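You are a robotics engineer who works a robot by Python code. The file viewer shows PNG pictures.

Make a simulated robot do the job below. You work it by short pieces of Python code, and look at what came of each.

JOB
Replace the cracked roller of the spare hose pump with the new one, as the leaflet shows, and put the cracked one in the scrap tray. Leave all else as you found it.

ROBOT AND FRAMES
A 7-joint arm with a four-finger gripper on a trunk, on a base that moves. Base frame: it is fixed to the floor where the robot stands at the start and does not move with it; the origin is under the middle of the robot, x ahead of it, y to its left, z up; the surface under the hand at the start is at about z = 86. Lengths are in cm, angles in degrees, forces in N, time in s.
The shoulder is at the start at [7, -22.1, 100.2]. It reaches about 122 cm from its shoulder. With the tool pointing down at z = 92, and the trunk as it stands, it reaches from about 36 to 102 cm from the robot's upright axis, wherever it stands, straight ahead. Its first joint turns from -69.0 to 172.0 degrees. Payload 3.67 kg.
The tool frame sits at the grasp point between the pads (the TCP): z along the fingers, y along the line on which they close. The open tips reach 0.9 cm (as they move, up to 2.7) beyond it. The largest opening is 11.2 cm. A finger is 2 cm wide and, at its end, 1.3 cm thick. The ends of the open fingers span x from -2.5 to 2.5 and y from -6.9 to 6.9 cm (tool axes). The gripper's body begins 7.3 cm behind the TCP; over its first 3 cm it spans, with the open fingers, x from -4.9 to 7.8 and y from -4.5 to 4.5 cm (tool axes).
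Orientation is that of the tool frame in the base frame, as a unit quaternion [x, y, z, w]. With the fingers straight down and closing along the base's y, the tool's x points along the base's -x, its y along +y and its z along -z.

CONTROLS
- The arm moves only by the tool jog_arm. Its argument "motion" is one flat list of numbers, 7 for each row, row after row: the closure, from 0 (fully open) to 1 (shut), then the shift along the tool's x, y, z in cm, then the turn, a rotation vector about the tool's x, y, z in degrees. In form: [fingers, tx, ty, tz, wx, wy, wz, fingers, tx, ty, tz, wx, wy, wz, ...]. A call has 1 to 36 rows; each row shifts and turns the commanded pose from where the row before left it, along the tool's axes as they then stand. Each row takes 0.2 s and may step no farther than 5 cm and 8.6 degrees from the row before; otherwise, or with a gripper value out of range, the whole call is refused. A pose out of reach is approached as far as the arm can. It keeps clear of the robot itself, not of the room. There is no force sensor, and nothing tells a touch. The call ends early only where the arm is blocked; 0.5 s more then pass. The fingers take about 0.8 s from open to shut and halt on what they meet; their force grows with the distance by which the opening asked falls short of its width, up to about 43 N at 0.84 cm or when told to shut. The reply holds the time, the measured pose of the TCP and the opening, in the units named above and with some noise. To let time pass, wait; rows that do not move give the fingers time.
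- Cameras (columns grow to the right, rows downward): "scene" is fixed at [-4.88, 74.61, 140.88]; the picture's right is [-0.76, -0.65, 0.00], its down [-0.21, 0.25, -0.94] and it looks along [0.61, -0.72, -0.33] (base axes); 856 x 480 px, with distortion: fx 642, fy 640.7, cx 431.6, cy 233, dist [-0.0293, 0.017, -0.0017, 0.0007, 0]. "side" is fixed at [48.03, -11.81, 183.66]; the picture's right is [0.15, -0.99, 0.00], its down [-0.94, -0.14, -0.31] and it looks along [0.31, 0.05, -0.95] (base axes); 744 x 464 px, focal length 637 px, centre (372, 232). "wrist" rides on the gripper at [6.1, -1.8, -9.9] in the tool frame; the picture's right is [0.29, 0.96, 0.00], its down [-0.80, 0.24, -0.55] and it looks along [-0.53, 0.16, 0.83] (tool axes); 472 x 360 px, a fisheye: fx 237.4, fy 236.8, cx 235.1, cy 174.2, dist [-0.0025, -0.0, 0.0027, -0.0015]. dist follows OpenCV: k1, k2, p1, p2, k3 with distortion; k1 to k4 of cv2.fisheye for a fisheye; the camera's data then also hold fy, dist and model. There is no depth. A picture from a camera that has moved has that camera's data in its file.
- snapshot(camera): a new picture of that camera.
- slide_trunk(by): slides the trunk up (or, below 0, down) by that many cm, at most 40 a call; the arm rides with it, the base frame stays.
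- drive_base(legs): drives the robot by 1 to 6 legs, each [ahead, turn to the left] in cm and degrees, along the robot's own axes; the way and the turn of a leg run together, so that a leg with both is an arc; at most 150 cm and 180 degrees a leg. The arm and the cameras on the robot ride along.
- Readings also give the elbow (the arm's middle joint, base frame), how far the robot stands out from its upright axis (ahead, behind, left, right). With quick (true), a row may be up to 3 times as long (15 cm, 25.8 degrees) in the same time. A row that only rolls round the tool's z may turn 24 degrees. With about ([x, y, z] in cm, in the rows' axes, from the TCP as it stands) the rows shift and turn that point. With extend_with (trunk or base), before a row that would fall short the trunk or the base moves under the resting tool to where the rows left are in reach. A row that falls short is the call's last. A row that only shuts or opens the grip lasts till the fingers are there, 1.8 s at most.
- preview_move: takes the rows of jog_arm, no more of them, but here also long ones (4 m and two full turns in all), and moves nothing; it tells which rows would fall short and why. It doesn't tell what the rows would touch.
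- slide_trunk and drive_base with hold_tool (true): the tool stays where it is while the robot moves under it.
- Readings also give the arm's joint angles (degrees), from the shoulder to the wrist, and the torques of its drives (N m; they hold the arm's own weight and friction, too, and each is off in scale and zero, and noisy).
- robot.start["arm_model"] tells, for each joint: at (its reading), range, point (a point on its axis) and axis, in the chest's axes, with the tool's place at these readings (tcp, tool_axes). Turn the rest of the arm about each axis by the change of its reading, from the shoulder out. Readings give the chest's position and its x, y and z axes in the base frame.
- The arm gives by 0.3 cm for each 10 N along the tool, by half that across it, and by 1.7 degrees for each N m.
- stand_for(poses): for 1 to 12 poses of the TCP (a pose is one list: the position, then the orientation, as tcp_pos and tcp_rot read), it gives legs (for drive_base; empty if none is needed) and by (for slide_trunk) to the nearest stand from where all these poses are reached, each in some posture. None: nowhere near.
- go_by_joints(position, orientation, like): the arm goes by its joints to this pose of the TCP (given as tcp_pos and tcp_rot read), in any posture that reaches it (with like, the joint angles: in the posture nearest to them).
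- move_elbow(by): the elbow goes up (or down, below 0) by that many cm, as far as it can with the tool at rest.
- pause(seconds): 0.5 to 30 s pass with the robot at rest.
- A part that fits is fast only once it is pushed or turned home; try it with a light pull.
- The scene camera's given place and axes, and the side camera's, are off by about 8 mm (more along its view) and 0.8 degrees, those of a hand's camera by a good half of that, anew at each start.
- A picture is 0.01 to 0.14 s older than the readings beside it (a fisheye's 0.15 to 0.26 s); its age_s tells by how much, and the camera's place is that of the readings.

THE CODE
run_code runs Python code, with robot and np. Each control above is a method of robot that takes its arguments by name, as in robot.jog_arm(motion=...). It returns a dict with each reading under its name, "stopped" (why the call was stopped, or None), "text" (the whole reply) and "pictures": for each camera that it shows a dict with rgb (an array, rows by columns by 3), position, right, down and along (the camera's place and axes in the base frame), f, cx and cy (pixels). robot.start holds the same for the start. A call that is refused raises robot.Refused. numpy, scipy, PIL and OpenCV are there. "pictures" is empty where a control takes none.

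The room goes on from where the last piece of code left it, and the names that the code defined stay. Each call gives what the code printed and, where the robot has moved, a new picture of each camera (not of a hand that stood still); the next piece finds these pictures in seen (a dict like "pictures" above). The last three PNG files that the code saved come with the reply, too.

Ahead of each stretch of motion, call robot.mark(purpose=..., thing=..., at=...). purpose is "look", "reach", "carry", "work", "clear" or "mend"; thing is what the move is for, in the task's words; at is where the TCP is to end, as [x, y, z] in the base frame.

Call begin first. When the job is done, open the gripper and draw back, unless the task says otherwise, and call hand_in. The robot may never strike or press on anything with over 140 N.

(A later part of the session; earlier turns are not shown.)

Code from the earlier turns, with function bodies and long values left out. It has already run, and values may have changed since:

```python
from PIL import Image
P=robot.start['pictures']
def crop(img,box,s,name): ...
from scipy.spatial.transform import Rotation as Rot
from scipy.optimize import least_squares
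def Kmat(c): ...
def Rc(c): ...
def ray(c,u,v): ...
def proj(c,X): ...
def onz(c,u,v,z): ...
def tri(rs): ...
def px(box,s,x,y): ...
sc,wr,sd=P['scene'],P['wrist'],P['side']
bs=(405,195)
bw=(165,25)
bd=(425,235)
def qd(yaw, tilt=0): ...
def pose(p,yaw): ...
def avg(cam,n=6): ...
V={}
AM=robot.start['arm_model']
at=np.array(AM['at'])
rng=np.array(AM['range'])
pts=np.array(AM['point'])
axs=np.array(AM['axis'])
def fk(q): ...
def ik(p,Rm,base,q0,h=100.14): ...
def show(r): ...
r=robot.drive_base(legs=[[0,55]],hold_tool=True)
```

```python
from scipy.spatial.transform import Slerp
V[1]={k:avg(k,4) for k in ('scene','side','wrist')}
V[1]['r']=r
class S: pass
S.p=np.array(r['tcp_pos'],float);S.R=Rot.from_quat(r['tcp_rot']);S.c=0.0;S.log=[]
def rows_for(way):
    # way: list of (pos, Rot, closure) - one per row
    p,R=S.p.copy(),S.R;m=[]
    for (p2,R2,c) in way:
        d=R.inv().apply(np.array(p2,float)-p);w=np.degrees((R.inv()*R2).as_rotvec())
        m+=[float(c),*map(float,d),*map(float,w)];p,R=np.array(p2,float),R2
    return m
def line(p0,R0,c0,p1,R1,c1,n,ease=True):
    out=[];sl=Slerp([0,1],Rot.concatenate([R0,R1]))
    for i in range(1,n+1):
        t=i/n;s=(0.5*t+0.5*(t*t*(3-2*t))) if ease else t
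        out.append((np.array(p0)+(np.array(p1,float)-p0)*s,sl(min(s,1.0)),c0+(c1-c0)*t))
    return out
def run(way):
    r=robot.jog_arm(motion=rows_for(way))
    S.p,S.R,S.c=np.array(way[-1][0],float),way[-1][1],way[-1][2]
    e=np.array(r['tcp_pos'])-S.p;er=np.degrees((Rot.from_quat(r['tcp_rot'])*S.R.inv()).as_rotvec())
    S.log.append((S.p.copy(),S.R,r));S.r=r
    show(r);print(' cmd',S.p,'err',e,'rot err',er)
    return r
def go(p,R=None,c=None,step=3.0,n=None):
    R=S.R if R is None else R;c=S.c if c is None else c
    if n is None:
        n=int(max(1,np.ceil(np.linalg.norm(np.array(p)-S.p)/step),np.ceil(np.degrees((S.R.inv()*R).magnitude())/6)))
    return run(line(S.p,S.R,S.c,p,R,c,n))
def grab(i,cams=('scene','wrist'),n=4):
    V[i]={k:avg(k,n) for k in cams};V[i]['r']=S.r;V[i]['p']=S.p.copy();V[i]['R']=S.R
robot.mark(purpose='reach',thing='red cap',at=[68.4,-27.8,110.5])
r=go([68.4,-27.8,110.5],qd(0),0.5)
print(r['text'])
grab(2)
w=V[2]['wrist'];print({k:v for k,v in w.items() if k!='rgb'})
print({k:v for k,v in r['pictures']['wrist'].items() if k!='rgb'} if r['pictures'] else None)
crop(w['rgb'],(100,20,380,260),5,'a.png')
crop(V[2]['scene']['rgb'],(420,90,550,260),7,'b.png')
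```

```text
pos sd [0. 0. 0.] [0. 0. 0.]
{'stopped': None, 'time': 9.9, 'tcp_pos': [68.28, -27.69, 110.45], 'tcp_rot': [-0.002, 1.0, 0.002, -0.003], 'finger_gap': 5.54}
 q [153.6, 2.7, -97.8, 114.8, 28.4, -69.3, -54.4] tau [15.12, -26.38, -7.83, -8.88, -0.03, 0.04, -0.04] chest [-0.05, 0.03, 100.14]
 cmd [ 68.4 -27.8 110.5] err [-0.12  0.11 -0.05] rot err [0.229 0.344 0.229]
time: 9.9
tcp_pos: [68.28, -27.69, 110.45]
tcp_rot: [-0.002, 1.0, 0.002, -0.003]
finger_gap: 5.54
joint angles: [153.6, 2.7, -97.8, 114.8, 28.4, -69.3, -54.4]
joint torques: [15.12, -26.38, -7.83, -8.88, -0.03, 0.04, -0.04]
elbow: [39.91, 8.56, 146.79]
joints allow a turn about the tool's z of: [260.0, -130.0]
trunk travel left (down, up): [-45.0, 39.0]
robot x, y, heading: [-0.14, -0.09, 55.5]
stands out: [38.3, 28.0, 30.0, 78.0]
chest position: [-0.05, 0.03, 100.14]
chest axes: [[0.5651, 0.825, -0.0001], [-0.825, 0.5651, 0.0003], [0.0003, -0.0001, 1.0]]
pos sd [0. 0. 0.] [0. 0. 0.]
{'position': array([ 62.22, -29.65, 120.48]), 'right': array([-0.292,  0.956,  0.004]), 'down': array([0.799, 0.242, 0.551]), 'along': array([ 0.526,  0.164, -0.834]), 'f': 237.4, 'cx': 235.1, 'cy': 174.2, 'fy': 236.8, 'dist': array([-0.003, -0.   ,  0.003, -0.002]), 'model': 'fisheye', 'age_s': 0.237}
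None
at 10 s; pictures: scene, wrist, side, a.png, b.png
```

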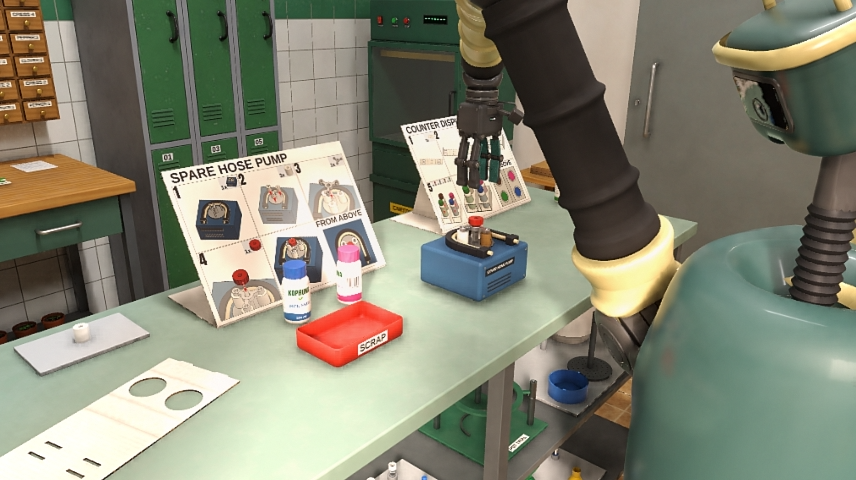

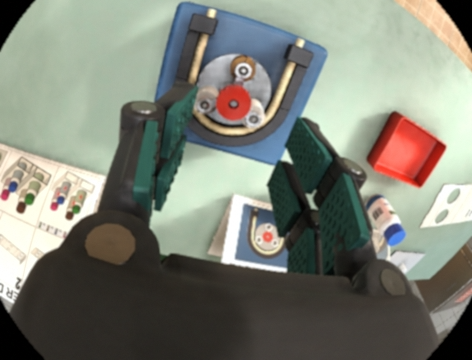

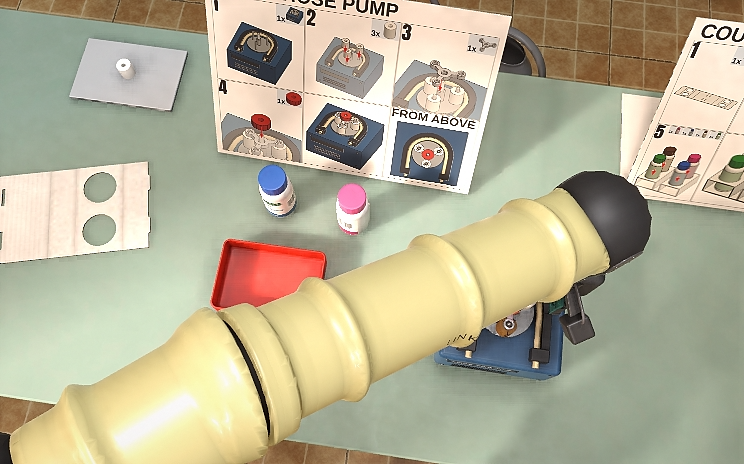

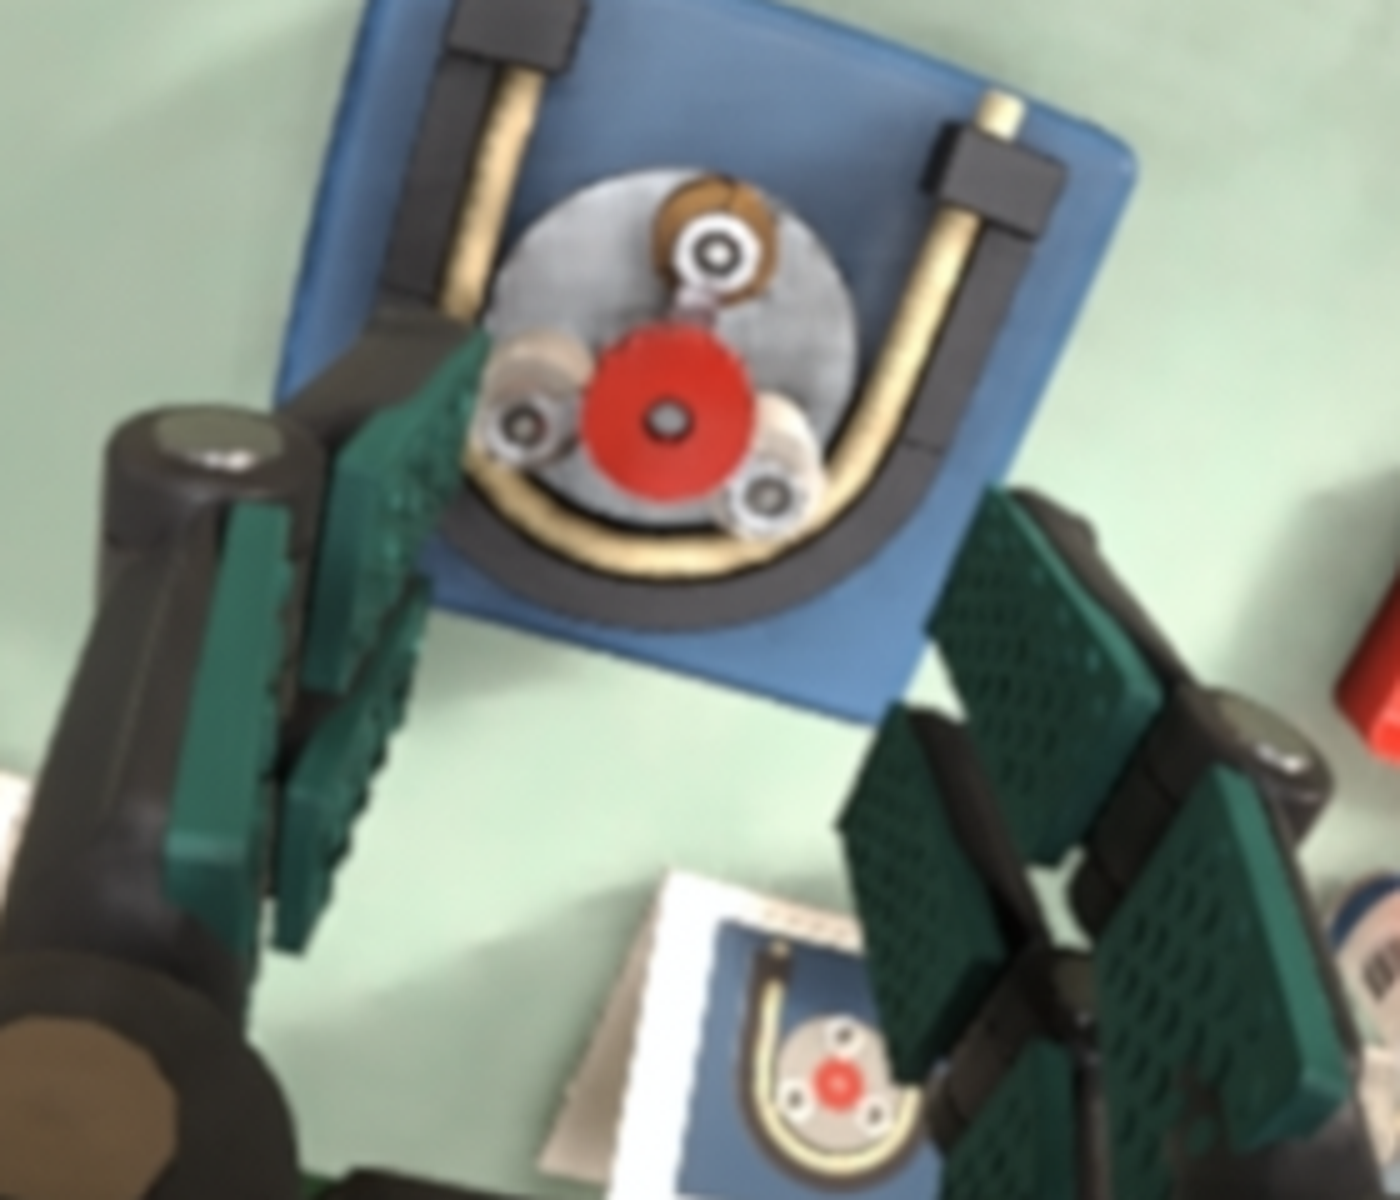

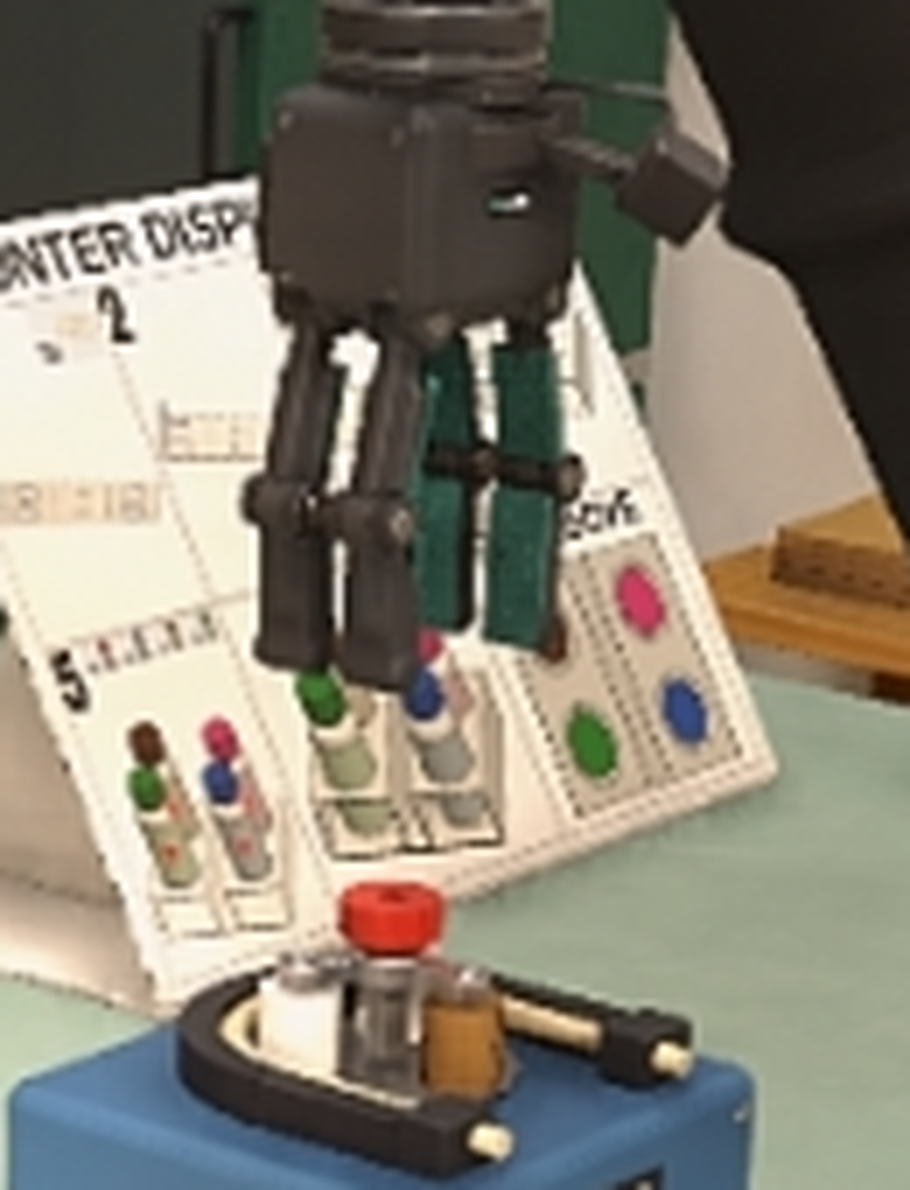

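```python
CAM0=dict(P['wrist'])
# nominal hand-eye
R0=Rot.from_quat(robot.start['tcp_rot'])
def he(c,r):
    R=Rot.from_quat(r['tcp_rot']);return R.inv().apply(np.array(c['position'])-r['tcp_pos']),Rc(c)@R.as_matrix()
for c,r_ in [(P['wrist'],robot.start),(V[1]['wrist'],V[1]['r']),(V[2]['wrist'],V[2]['r'])]:
    print(*he(c,r_))
def gridcrop(img,box,s,name,marks=None,step=10):
    from PIL import ImageDraw
    im=Image.fromarray(img).crop(box);im=im.resize((int(im.width*s),int(im.height*s)),Image.BICUBIC)
    d=ImageDraw.Draw(im)
    if marks is not None:
        for (u,v) in marks:
            x,y=(u+0.5-box[0])*s,(v+0.5-box[1])*s;d.ellipse([x-2,y-2,x+2,y+2],fill=(255,0,255))
    im.save(name)
gridcrop(V[1]['wrist']['rgb'],(160,20,300,150),8,'a.png')
gridcrop(V[2]['wrist']['rgb'],(150,0,335,170),7,'b.png')
gridcrop(V[2]['wrist']['rgb'],(190,45,280,135),13,'c.png')
```

```text
[  6.087  -1.752 -10.027] [[ 0.29   0.957 -0.001]
 [-0.797  0.241 -0.554]
 [-0.529  0.161  0.833]]
[ 6.222 -1.735 -9.918] [[ 0.288  0.958 -0.002]
 [-0.798  0.239 -0.553]
 [-0.529  0.161  0.833]]
[  6.128  -1.896 -10.001] [[ 0.288  0.958  0.002]
 [-0.796  0.241 -0.555]
 [-0.532  0.159  0.832]]
at 10 s; pictures: a.png, b.png, c.png
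```

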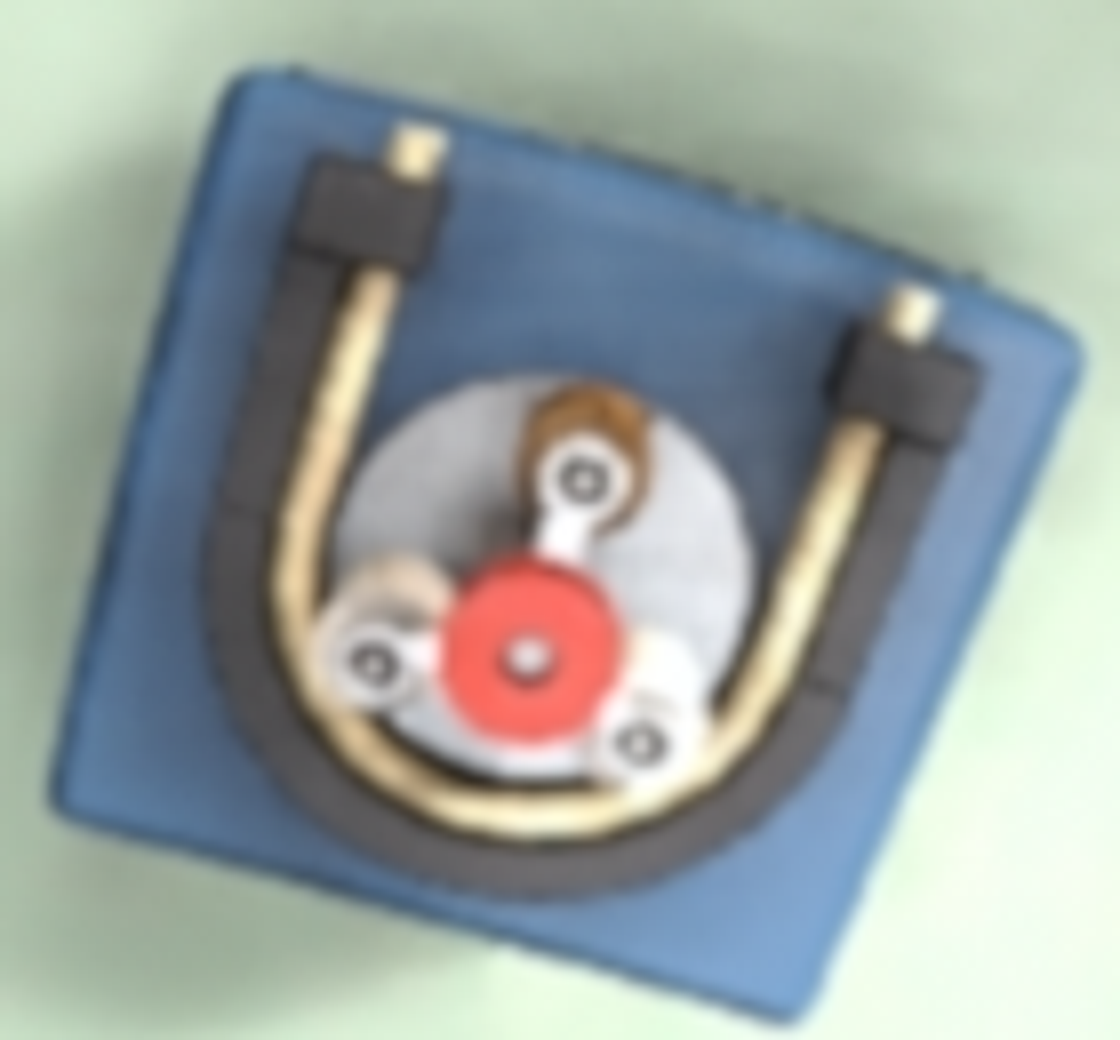

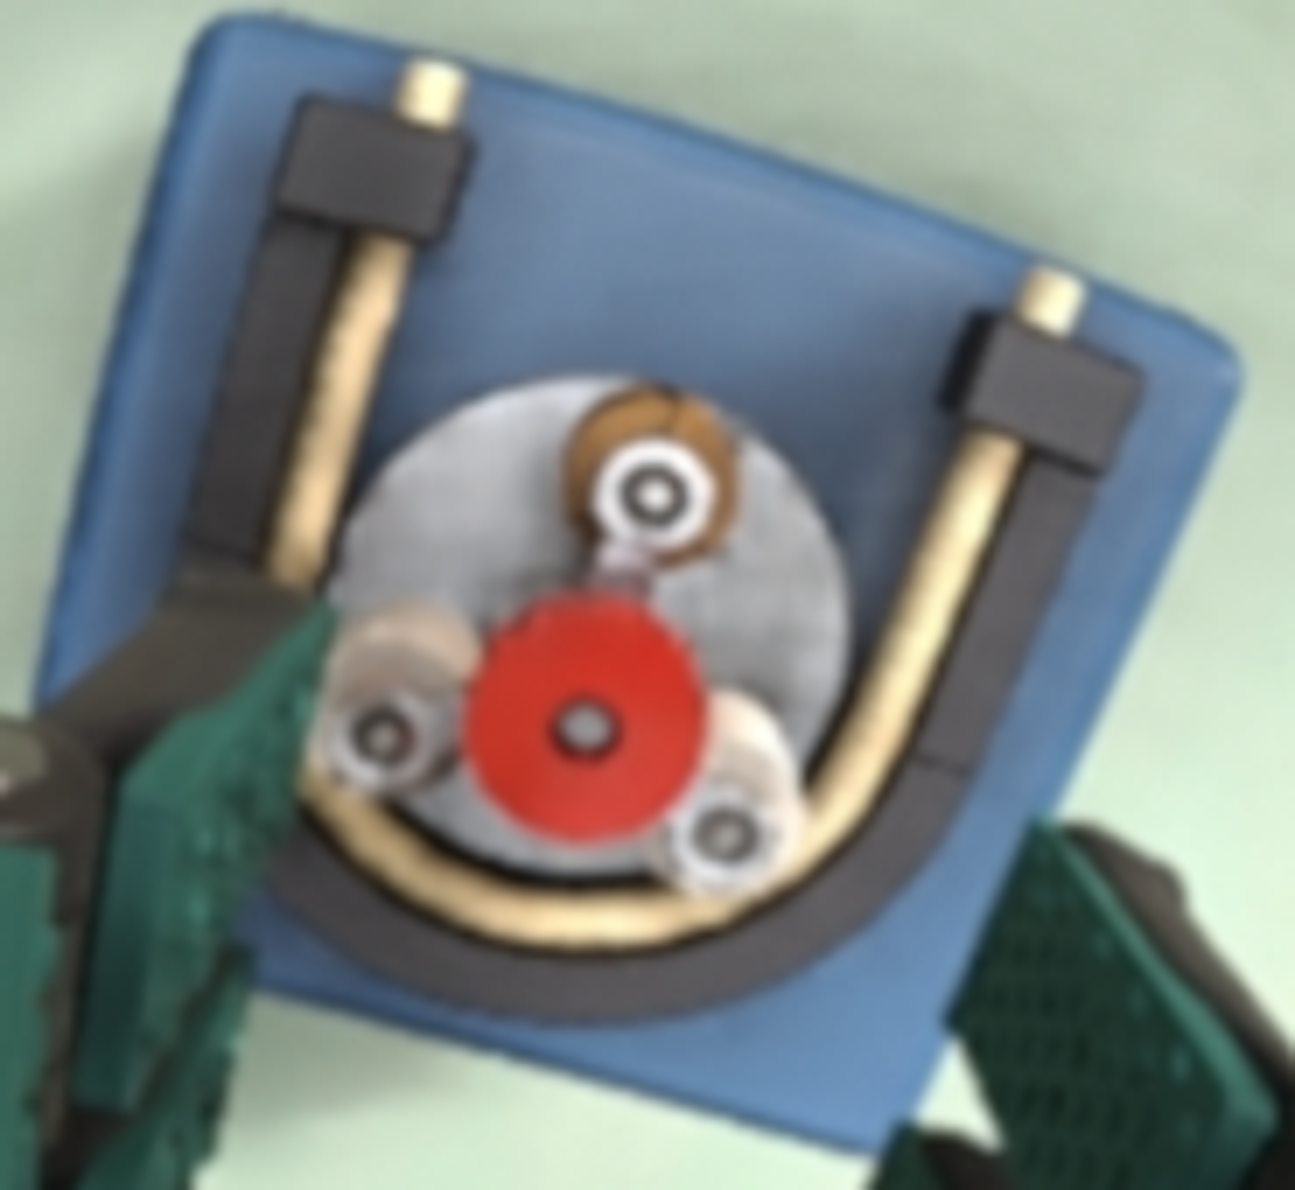

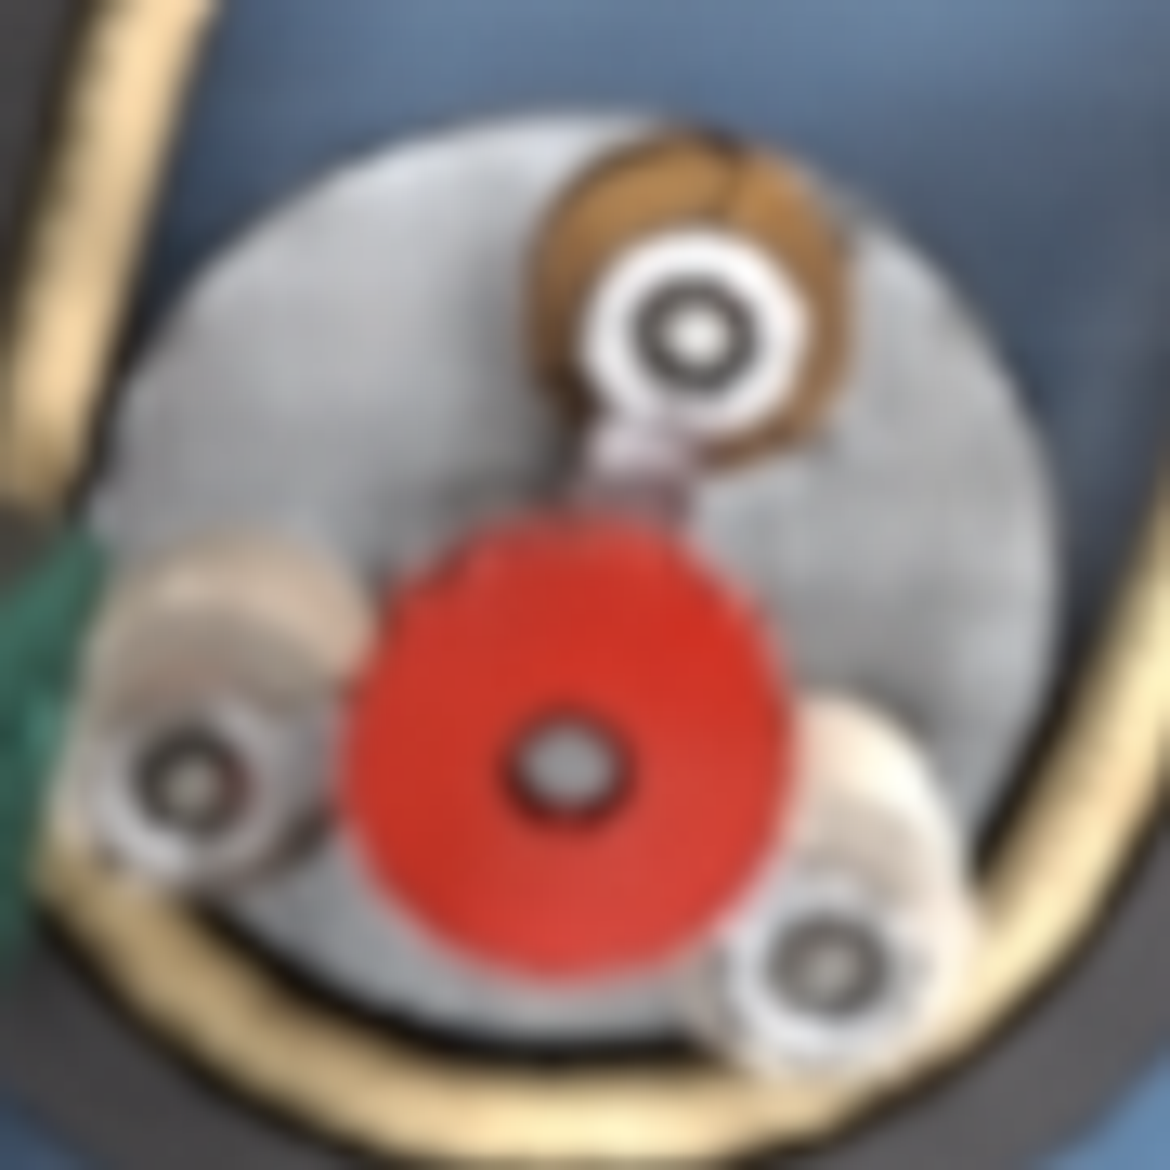

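```python
HEp=np.array([6.12,-1.80,-9.94])
HER=np.mean([he(c,r_)[1] for c,r_ in [(P['wrist'],robot.start),(V[1]['wrist'],V[1]['r']),(V[2]['wrist'],V[2]['r'])]],0)
u_,s_,vt_=np.linalg.svd(HER);HER=u_@vt_
def toolpose(c):
    R=Rc(c).T@HER;return np.array(c['position'])-R@HEp,R
def adj(c,d):
    c=dict(c);R=Rc(c);c['position']=np.array(c['position'])+R.T@d[:3]
    R2=Rot.from_rotvec(np.radians(d[3:6])).as_matrix()@R
    c['right'],c['down'],c['along']=R2;return c
OBS=[] # (view, name, u, v, sigma)
def ob(view,box,s,sig=0.4,**kw):
    for k,(x,y) in kw.items(): OBS.append((view,k,*px(box,s,x,y),sig))
ob(0,bw,8,0.3,cap=(535,657),pinN=(591,479),pinL=(646,741),pinR=(381,663))
ob(0,bw,8,0.5,bLo=(980,360),bLi=(945,445),bRo=(314,160),bRi=(292,250),hL=(914,283),hR=(422,124),seamL=(843,686))
ob(1,(160,20),8,0.3,cap=(526,660),pinN=(584,481),pinL=(641,743),pinR=(375,663))
ob(1,(160,20),8,0.5,bLo=(983,366),bLi=(948,450),bRo=(314,158),bRi=(290,250),hL=(917,288),hR=(423,125),seamL=(843,692))
ob(2,(190,45),13,0.25,cap=(567,768),pinN=(696,337),pinL=(826,968),pinR=(188,784))
ob(2,(150,0),7,0.5,bLo=(1144,375),bLi=(1104,474),bRo=(302,95),bRi=(272,208),hL=(1058,270),hR=(437,62),seamL=(968,773))
ob('scene',bs,8,0.5,cap=(569,182),pinN=(654,276),pinL=(464,262))
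ob('scene',bs,8,0.8,hL=(689,467),hR=(897,374),bLo=(630,447),bLi=(583,430))
ob('side',bd,7,0.5,pinN=(590,623),bLo=(224,800),bLi=(238,708),hL=(302,860),seamL=(266,458))
ob('side',bd,7,0.8,cap=(627,466))
ob('side',(0,0),1,1.0,lf1=(217.5,152.5),lf2=(468.5,194),lf3=(511.5,16.5),bb=(272.5,179),bp=(352.5,197),nr=(123.2,65.2))
ob('scene',(150,130),5,1.0,lf1=(340,987),lf2=(1182,672),lf3=(947,55),bb=(723,668),bp=(995,595))
ob('scene',(0,0),1,1.0,nr=(81,326.5))
ob(0,(0,0),3,1.0,lf2=(700,533))
ob(2,(100,20),5,1.0,lf2=(672,870))
ob(2,(0,0),1,2.0,bb=(397,237))
# finger features: (view, cam, gapkey, x, side, u, v)
FO=[]
def fo(view,cam,g,box,s,L,sig=0.6):
    for (x,sy,a,b) in L: FO.append((view,cam,g,x,sy,*px(box,s,a,b),sig))
fo(0,'wrist',11.21,(0,0),3,[(1,-1,411,246),(.2,-1,397,357),(-.2,-1,390,409),(-1,-1,386,502),(1,1,1052,434),(.2,1,1004,517),(-.2,1,975,563),(-1,1,935,626)])
fo(2,'wrist',5.54,(100,20),5,[(1,1,992,486),(.2,1,926,632),(-.2,1,890,704),(-1,1,836,826),(1,-1,490,330)])
fo(0,'scene',11.21,(450,20),8,[(.2,-1,530,832),(1,-1,592,840),(-.2,-1,495,822)])
fo(2,'scene',5.54,(420,90),7,[(.2,-1,484,636),(1,-1,541,648),(-.2,-1,457,625)])
def fit(verbose=True):
    names=sorted({o[1] for o in OBS});gaps=sorted({f[2] for f in FO})
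    def cam(v,D):
        if v=='scene':return adj(sc,D[6:12])
        if v=='side':return adj(sd,D[12:18])
        return adj(V[v]['wrist'],D[:6])
    X0=[]
    for n in names:
        X0.append(tri([ray(cam(o[0],np.zeros(18)),o[2],o[3]) for o in OBS if o[1]==n])[0])
    x0=np.r_[np.zeros(18),2.45,0.55,0,[0.9 if g>11 else 2.5 for g in gaps],np.ravel(X0)]
    k=21+len(gaps)
    def res(x,split=False):
        D=x[:18];X=x[k:].reshape(-1,3);C={v:cam(v,D) for v in {o[0] for o in OBS}|{f[0] for f in FO}|{'scene'}}
        a=[(proj(C[o[0]],X[names.index(o[1])])[0]-o[2:4])/o[4] for o in OBS]
        b=[]
        for (v,cm,g,xx,sy,u,vv,sig) in FO:
            p,R=toolpose(V[v]['wrist'])
            t=np.array([np.sign(xx)*(x[18] if abs(xx)==1 else x[19]),sy*(g/2+x[20]),x[21+gaps.index(g)]])
            b.append((proj(C[v] if cm=='wrist' else C[cm],p+R@t)[0]-[u,vv])/sig)
        pr=np.r_[D[:3]/0.3,D[3:6]/0.3,D[6:9]/[.6,.6,1.2],D[9:12]/0.6,D[12:15]/[.6,.6,1.2],D[15:18]/0.6,(x[18]-2.45)/0.1,(x[19]-0.55)/0.1,x[20]/0.1,(x[21+gaps.index(11.21)]-0.9)/0.08]
        if split:return a,b
        return np.r_[np.ravel(a),np.ravel(b),pr]
    s=least_squares(res,x0,loss='soft_l1',f_scale=1.5);x=s.x
    cov=np.linalg.inv(s.jac.T@s.jac);sg=np.sqrt(np.diag(cov))
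    if verbose:
        print('wrist',x[:6],sg[:6]);print('scene',x[6:12]);print('side',x[12:18]);print('fing',x[18:k],gaps,sg[18:k])
        for i,n in enumerate(names):print(n,x[k+3*i:k+3*i+3],sg[k+3*i:k+3*i+3])
        a,b=res(x,True)
        print('big',[(o[0],o[1],(e*o[4]).round(1)) for o,e in zip(OBS,a) if np.abs(e).max()>1.8])
        print('fing',[(f[:5],(e*f[7]).round(1)) for f,e in zip(FO,b) if np.abs(e).max()>1.5])
    return x[:18],{n:x[k+3*i:k+3*i+3] for i,n in enumerate(names)},x[18:k]
D,X,FG=fit()
print(toolpose(V[2]['wrist']))
```

```text
wrist [-0.137  0.218  0.494  0.656 -0.106 -0.005] [0.03  0.051 0.114 0.101 0.113 0.116]
scene [ 0.527  0.048  0.282  0.003 -0.549  1.145]
side [ 0.128 -0.011  1.039  0.069 -0.177  0.146]
fing [2.445 0.529 0.024 2.442 0.891] [5.54, 11.21] [0.027 0.018 0.039 0.098 0.079]
bLi [ 63.502 -21.788  96.684] [0.069 0.069 0.198]
bLo [ 61.844 -21.721  96.532] [0.072 0.073 0.214]
bRi [ 63.334 -33.645  98.071] [0.079 0.116 0.663]
bRo [ 61.76  -33.73   97.742] [0.069 0.11  0.618]
bb [82.271  7.699 96.951] [0.25  0.276 0.279]
bp [81.214 -4.331 96.797] [0.225 0.218 0.295]
cap [ 68.46  -27.947 100.558] [0.055 0.03  0.173]
hL [ 60.927 -23.294  96.058] [0.073 0.062 0.199]
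hR [ 60.807 -32.324  96.108] [0.074 0.065 0.228]
lf1 [89.701 19.996 86.155] [0.341 0.351 0.375]
lf2 [ 88.436 -21.866  86.592] [0.24  0.139 0.345]
lf3 [103.45  -22.269 112.238] [0.366 0.241 0.315]
nr [101.876  38.381  88.985] [0.475 0.458 0.42 ]
pinL [ 69.953 -25.49   98.633] [0.062 0.043 0.178]
pinN [ 65.705 -27.867  98.728] [0.052 0.033 0.177]
pinR [ 68.403 -30.241 103.094] [0.477 0.051 1.418]
seamL [ 68.62  -21.823  96.131] [0.089 0.08  0.279]
big [(0, 'cap', array([-0.7, -0.3])), (0, 'pinN', array([-1. , -0.4])), (0, 'pinL', array([-0.6, -0.6])), (1, 'cap', array([0.6, 0.2]))]
fing [((0, 'wrist', 11.21, -1, 1), array([-0.6,  1.5])), ((2, 'wrist', 5.54, 1, -1), array([0.6, 1.1]))]
(array([ 68.292, -27.807, 110.519]), array([[-1.   , -0.004, -0.004],
       [-0.004,  1.   ,  0.002],
       [ 0.004,  0.002, -1.   ]]))
at 10 s; pictures: none, as the robot has not moved
```

```python
print(P['wrist']['position'],V[0]['wrist']['position'],P['wrist']['along'],V[0]['wrist']['along'])
print(seen['wrist']['position'],V[2]['wrist']['position'],seen['wrist']['along'],V[2]['wrist']['along'])
for v in (0,1,2):
    p,R=toolpose(V[v]['wrist']);r_=V[v].get('r',robot.start)
    a,b,_=fk(r_['joint angles']);A=np.array(r_['chest axes']).T
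    print(v,p,r_['tcp_pos'],A@a+r_['chest position'],np.degrees((Rot.from_matrix(R)*qd(0).inv()).as_rotvec()),np.degrees((Rot.from_quat(r_['tcp_rot'])*qd(0).inv()).as_rotvec()),np.degrees((Rot.from_matrix(A@b)*qd(0).inv()).as_rotvec()))
def viewcam(v,D,E):
    c=adj(V[v]['wrist'],D[:6]);p,R=toolpose(V[v]['wrist'])
    dR=Rot.from_rotvec(np.radians(E[3:])).as_matrix()
    c['position']=p+E[:3]+dR@(c['position']-p)
    for k in ('right','down','along'):c[k]=dR@c[k]
    return c,p+E[:3],dR@R
def fit(verbose=True,sp=0.05,sr=0.12):
    names=sorted({o[1] for o in OBS});gaps=sorted({f[2] for f in FO})
    views=sorted({o[0] for o in OBS if not isinstance(o[0],str)}|{f[0] for f in FO})
    def cams(D,E):
        C={'scene':(adj(sc,D[6:12]),),'side':(adj(sd,D[12:18]),)}
        for i,v in enumerate(views):C[v]=viewcam(v,D,E[i])
        return C
    C=cams(np.zeros(18),np.zeros((len(views),6)))
    X0=[X[n] if n in X else tri([ray(C[o[0]][0],o[2],o[3]) for o in OBS if o[1]==n])[0] for n in names]
    x0=np.r_[D,2.45,0.55,0,[0.9 if g>11 else 2.5 for g in gaps],np.zeros(6*len(views)),np.ravel(X0)]
    k0=21+len(gaps);k=k0+6*len(views)
    def res(x,split=False):
        D=x[:18];Xs=x[k:].reshape(-1,3);E=x[k0:k].reshape(-1,6);C=cams(D,E);N=dict(zip(names,Xs))
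        a=[(proj(C[o[0]][0],N[o[1]])[0]-o[2:4])/o[4] for o in OBS]
        b=[]
        for (v,cm,g,xx,sy,u,vv,sig) in FO:
            _,p,R=C[v]
            t=np.array([np.sign(xx)*(x[18] if abs(xx)==1 else x[19]),sy*(g/2+x[20]),x[21+gaps.index(g)]])
            b.append((proj(C[v][0] if cm=='wrist' else C[cm][0],p+R@t)[0]-[u,vv])/sig)
        pr=np.r_[D[:3]/0.3,D[3:6]/0.3,D[6:9]/[.6,.6,1.2],D[9:12]/0.6,D[12:15]/[.6,.6,1.2],D[15:18]/0.6,(x[18]-2.45)/0.1,(x[19]-0.55)/0.1,x[20]/0.1,(x[21+gaps.index(11.21)]-0.9)/0.08,np.ravel(E/([sp]*3+[sr]*3))]
        con=[(N['pinL'][2]-N['pinN'][2])/0.02,(N['pinR'][2]-N['pinN'][2])/0.02,(N['hL'][2]-N['hR'][2])/0.05]+[(N[n][2]-N['bLo'][2])/0.05 for n in ('bLi','bRi','bRo')]
        con+=list(((N['pinL']+N['pinR']+N['pinN'])/3-N['cap'])[:2]/0.05)
        if split:return a,b
        return np.r_[np.ravel(a),np.ravel(b),pr,con]
    s=least_squares(res,x0,loss='soft_l1',f_scale=2);x=s.x
    cov=np.linalg.inv(s.jac.T@s.jac);sg=np.sqrt(np.diag(cov))
    E=x[k0:k].reshape(-1,6)
    if verbose:
        print('wrist',x[:6],sg[:6]);print('scene',x[6:12]);print('side',x[12:18]);print('fing',x[18:k0],gaps,sg[18:k0]);print(views,E)
        for i,n in enumerate(names):print(n,x[k+3*i:k+3*i+3],sg[k+3*i:k+3*i+3])
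        a,b=res(x,True)
        print('big',[(o[0],o[1],(e*o[4]).round(1)) for o,e in zip(OBS,a) if np.abs(e).max()>1.8])
        print('fing',[(f[:5],(e*f[7]).round(1)) for f,e in zip(FO,b) if np.abs(e).max()>1.5])
    return x[:18],{n:x[k+3*i:k+3*i+3] for i,n in enumerate(names)},x[18:k0],cams(x[:18],E)
X['pinR']=np.array([69.8,-30.3,98.7])
D,X,FG,C=fit()
c=C['scene'][0]
for z in (100.6,99.3,98.6,98,95.3): print(z,(proj(c,[*X['cap'][:2],z])[0]+0.5-bs)*8)
gridcrop(V[0]['scene']['rgb'],(450,208,502,254),22,'a.png')
```

```text
[ 58.7  -30.18 130.53] [ 58.7  -30.18 130.53] [ 0.53   0.159 -0.833] [ 0.53   0.159 -0.833]
[ 62.22 -29.65 120.48] [ 62.22 -29.65 120.48] [ 0.526  0.164 -0.834] [ 0.526  0.164 -0.834]
0 [ 64.815 -28.399 120.583] [64.79, -28.46, 120.5] [ 64.704 -28.321 120.579] [-0.079  0.04  -0.053] [-0.115  0.    -0.115] [-0.029  0.014 -0.06 ]
1 [ 65.097 -27.769 120.623] [65.21, -27.84, 120.65] [ 65.08  -27.652 120.527] [ 0.182 -0.164  0.654] [ 0.115 -0.229  0.688] [ 0.132 -0.159  0.791]
2 [ 68.292 -27.807 110.519] [68.28, -27.69, 110.45] [ 68.13  -27.682 110.38 ] [0.126 0.239 0.201] [0.229 0.344 0.229] [0.164 0.298 0.3  ]
wrist [-0.129  0.243  0.467  0.579 -0.082 -0.014] [0.054 0.07  0.108 0.249 0.212 0.121]
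scene [ 0.512  0.028  0.048  0.023 -0.553  1.139]
side [ 0.129  0.005  0.955  0.057 -0.164  0.118]
fing [2.449 0.53  0.032 2.434 0.884] [5.54, 11.21] [0.025 0.017 0.037 0.097 0.079]
[0, 1, 2] [[-0.011 -0.049  0.016 -0.088  0.057 -0.026]
 [ 0.012  0.038  0.022  0.081 -0.04   0.016]
 [ 0.001  0.011 -0.039  0.036 -0.05  -0.029]]
bLi [ 63.49  -21.774  96.622] [0.105 0.089 0.189]
bLo [ 61.818 -21.737  96.617] [0.107 0.089 0.189]
bRi [ 63.418 -33.863  96.623] [0.107 0.091 0.195]
bRo [ 61.748 -33.9    96.623] [0.108 0.09  0.195]
bb [82.306  7.744 96.915] [0.267 0.285 0.311]
bp [81.234 -4.307 96.768] [0.247 0.23  0.317]
cap [ 68.465 -27.937 100.497] [0.087 0.063 0.175]
hL [ 60.907 -23.282  96.037] [0.108 0.085 0.196]
hR [ 60.777 -32.327  96.038] [0.11  0.086 0.198]
lf1 [89.754 20.061 86.102] [0.369 0.369 0.418]
lf2 [ 88.47  -21.892  86.496] [0.27  0.17  0.368]
lf3 [103.491 -22.281 112.229] [0.382 0.249 0.345]
nr [101.964  38.477  88.934] [0.503 0.481 0.479]
pinL [ 69.923 -25.497  98.681] [0.094 0.072 0.172]
pinN [ 65.692 -27.853  98.682] [0.087 0.066 0.172]
pinR [ 69.855 -30.362  98.683] [0.094 0.072 0.173]
seamL [ 68.615 -21.821  96.087] [0.123 0.101 0.29 ]
big []
fing [((0, 'wrist', 11.21, -1, 1), array([-0.6,  1.4])), ((2, 'wrist', 5.54, 1, -1), array([0.5, 1.1])), ((2, 'scene', 5.54, 1, -1), array([-0.9, -0.2]))]
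100.6 [571.624 179.801]
99.3 [569.358 227.736]
98.6 [568.143 253.418]
98 [567.105 275.359]
95.3 [562.47  373.276]
at 10 s; pictures: a.png
```

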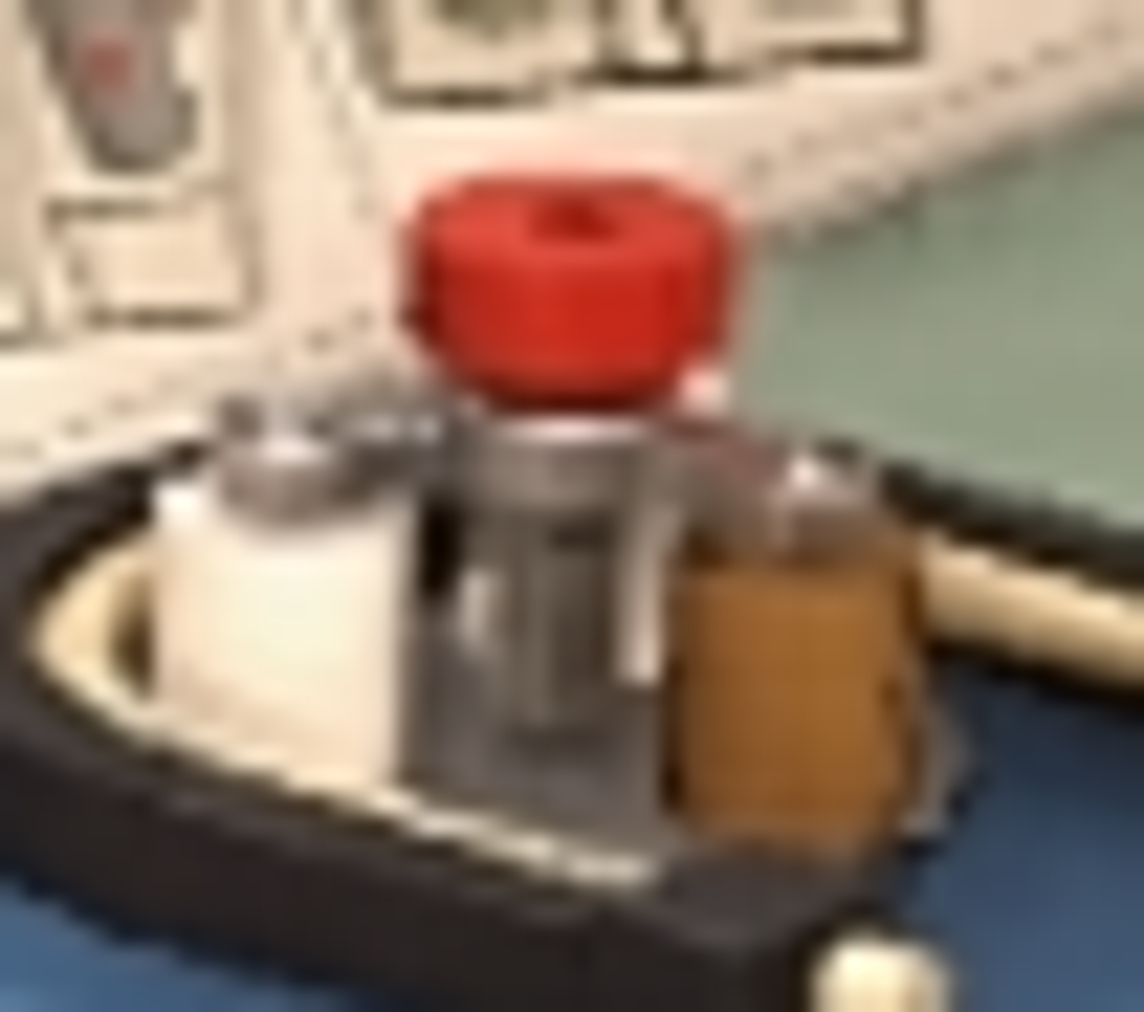

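```python
def rebase(dp,dr=(0,0,0)):
    S.p=S.p+np.array(dp);S.R=Rot.from_rotvec(np.radians(dr))*S.R
rebase([-0.11,0.04,-0.02],[0.15,0.27,0.22])
def avg(cam,n=4):
    L=[robot.snapshot(camera=cam)['pictures'][cam] for i in range(n)]
    c=dict(L[0]); c['rgb']=np.mean([l['rgb'].astype(float) for l in L],0).round().astype(np.uint8)
    return c
def grab(i,cams=('scene','wrist'),n=4):
    V[i]={k:avg(k,n) for k in cams};V[i]['r']=S.r;V[i]['p']=S.p.copy();V[i]['R']=S.R
    p,R=toolpose(V[i]['wrist']);print(' campose',p,'err',p-S.p,np.degrees((Rot.from_matrix(R)*S.R.inv()).as_rotvec()))
def wc(i): return adj(V[i]['wrist'],D[:6])
def circ(c,rad,n=24): 
    a=np.linspace(0,2*np.pi,n,endpoint=False);return np.array(c)+np.stack([rad*np.cos(a),rad*np.sin(a),0*a],1)
YAW=-0.7
robot.mark(purpose='reach',thing='red cap',at=[68.47,-27.93,102.0])
r=go([68.47,-27.93,104.3],qd(YAW),0.6,step=2.2)
grab(3)
m=proj(wc(3),np.vstack([circ(X['cap'],1.5),X['cap'],X['pinN'],X['pinL'],X['pinR']]))
gridcrop(V[3]['wrist']['rgb'],(170,60,310,200),8,'a.png',m)
gridcrop(V[3]['scene']['rgb'],(440,170,520,260),12,'b.png')
```

```text
{'stopped': None, 'time': 11.1, 'tcp_pos': [68.56, -27.86, 104.12], 'tcp_rot': [0.007, 1.0, -0.001, 0.0], 'finger_gap': 4.45}
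 q [152.7, 5.5, -95.1, 119.1, 31.6, -61.9, -55.5] tau [15.93, -27.59, -8.11, -8.56, -0.11, 0.05, -0.04] chest [-0.03, 0.05, 100.17]
 cmd [ 68.47 -27.93 104.3 ] err [ 0.09  0.07 -0.18] rot err [-0.115  0.001 -0.102]
 campose [ 68.483 -27.993 104.141] err [ 0.013 -0.063 -0.159] [-0.221  0.025 -0.186]
at 11 s; pictures: scene, wrist, side, a.png, b.png
```

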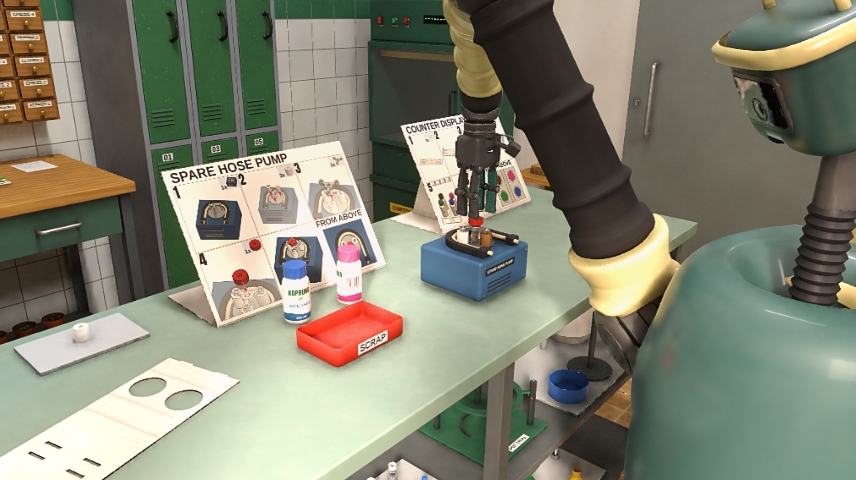

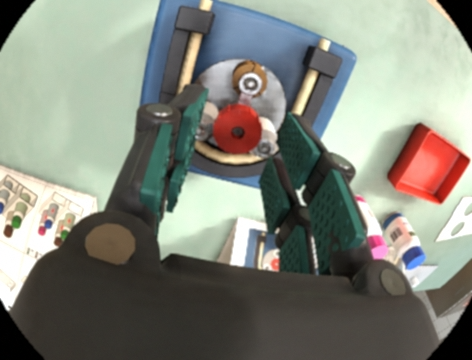

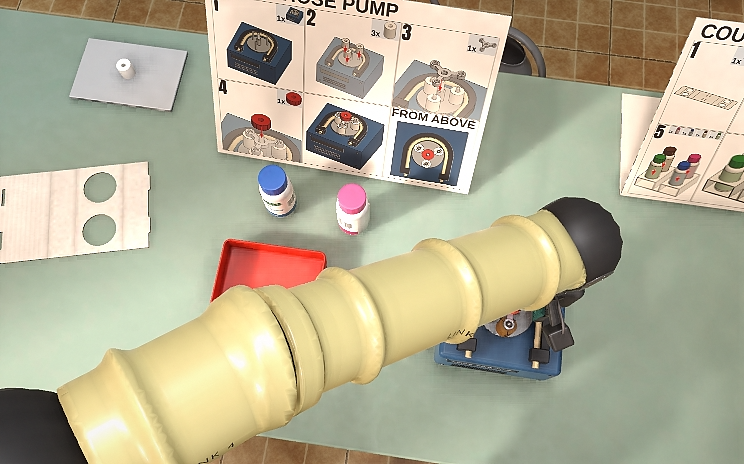

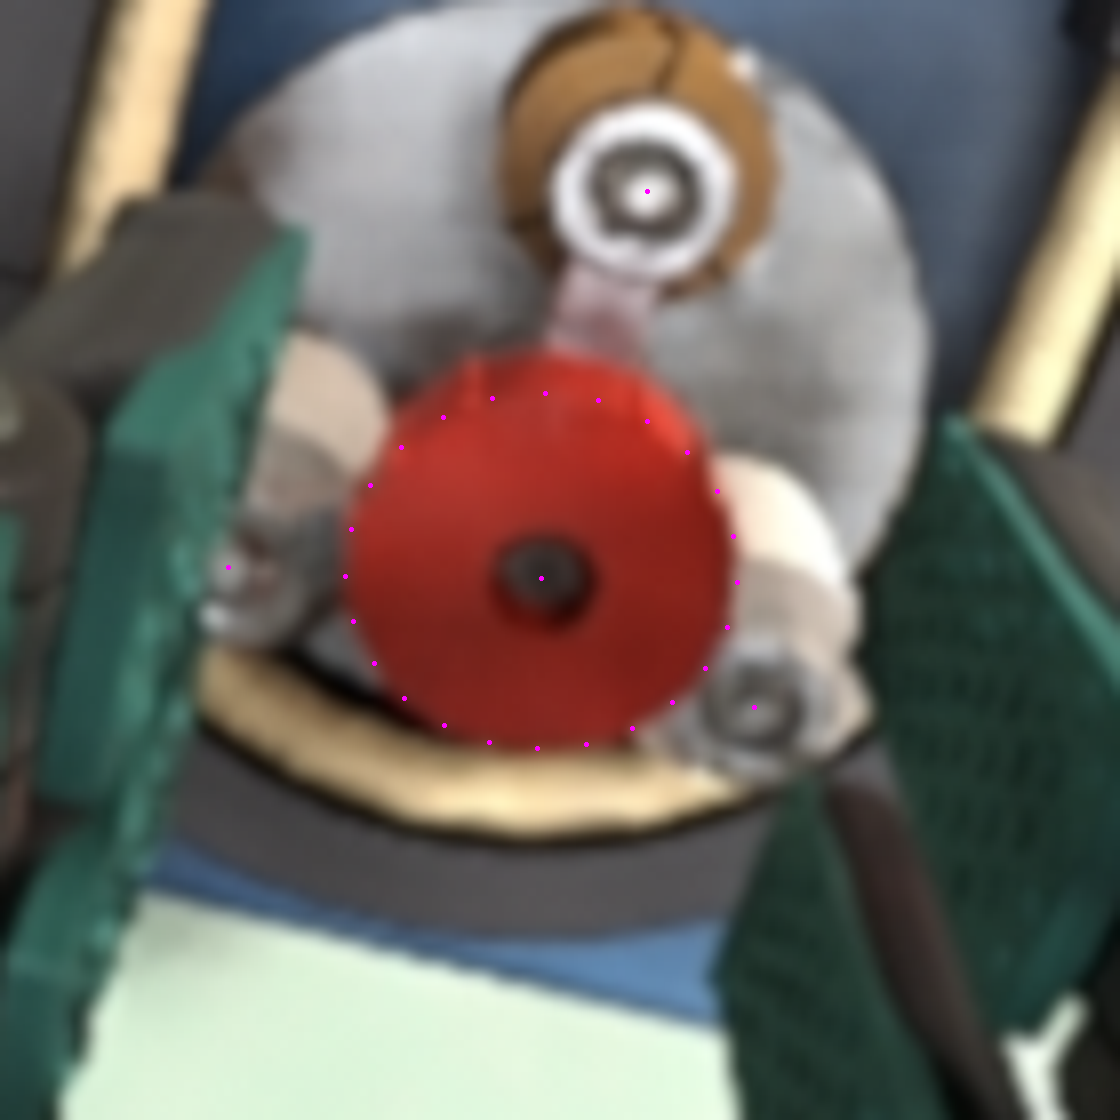

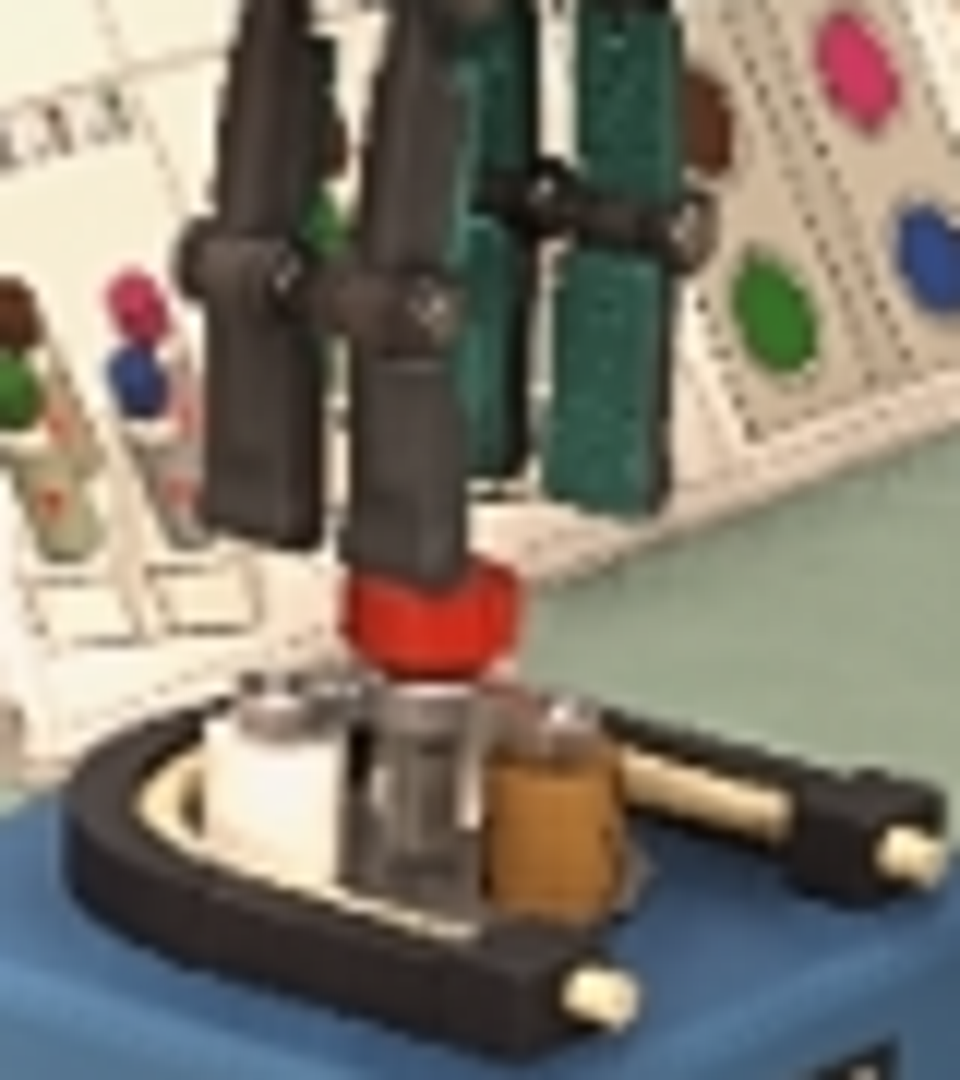

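```python
ob(3,(170,60),8,0.25,cap=(545,581),pinN=(645,191),pinL=(755,708))
fo(3,'wrist',4.45,(170,60),8,[(1,1,950,416),(-.2,1,800,770),(-1,1,712,975),(1,-1,309,232)])
fo(3,'scene',4.45,(440,170),12,[(.2,-1,546,498),(1,-1,638,517),(-.2,-1,505,478)])
D,X,FG,C=fit(False);print(D[:6],FG,{k:X[k] for k in ('cap','pinN','pinL','pinR')})
r=run(line(S.p,S.R,S.c,[68.47,-27.9,102.1],S.R,0.65,2)+[([68.47,-27.9,102.1],S.R,0.74),([68.47,-27.9,102.1],S.R,0.86)])
grab(4)
m=proj(wc(4),np.vstack([circ(X['cap'],1.5),X['cap'],X['pinN'],X['pinL'],X['pinR']]))
gridcrop(V[4]['wrist']['rgb'],(170,70,310,210),8,'a.png',m)
gridcrop(V[4]['scene']['rgb'],(440,170,520,260),12,'b.png')
```

```text
[-0.125  0.242  0.467  0.592 -0.069 -0.047] [2.452 0.524 0.033 2.636 2.43  0.884] {'cap': array([ 68.475, -27.92 , 100.499]), 'pinN': array([ 65.702, -27.854,  98.635]), 'pinL': array([ 69.947, -25.483,  98.634]), 'pinR': array([ 69.875, -30.356,  98.636])}
{'stopped': None, 'time': 12.8, 'tcp_pos': [68.44, -27.77, 101.99], 'tcp_rot': [0.007, 1.0, 0.0, 0.002], 'finger_gap': 2.78}
 q [152.8, 6.5, -94.0, 120.5, 32.8, -59.3, -56.3] tau [16.44, -29.59, -9.85, -8.77, -0.26, 0.49, -0.17] chest [-0.01, 0.04, 100.26]
 cmd [ 68.47 -27.9  102.1 ] err [-0.03  0.13 -0.11] rot err [-0.001 -0.229 -0.102]
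 campose [ 68.449 -27.905 102.011] err [-0.021 -0.005 -0.089] [-0.043 -0.209 -0.027]
at 13 s; pictures: scene, wrist, side, a.png, b.png
```

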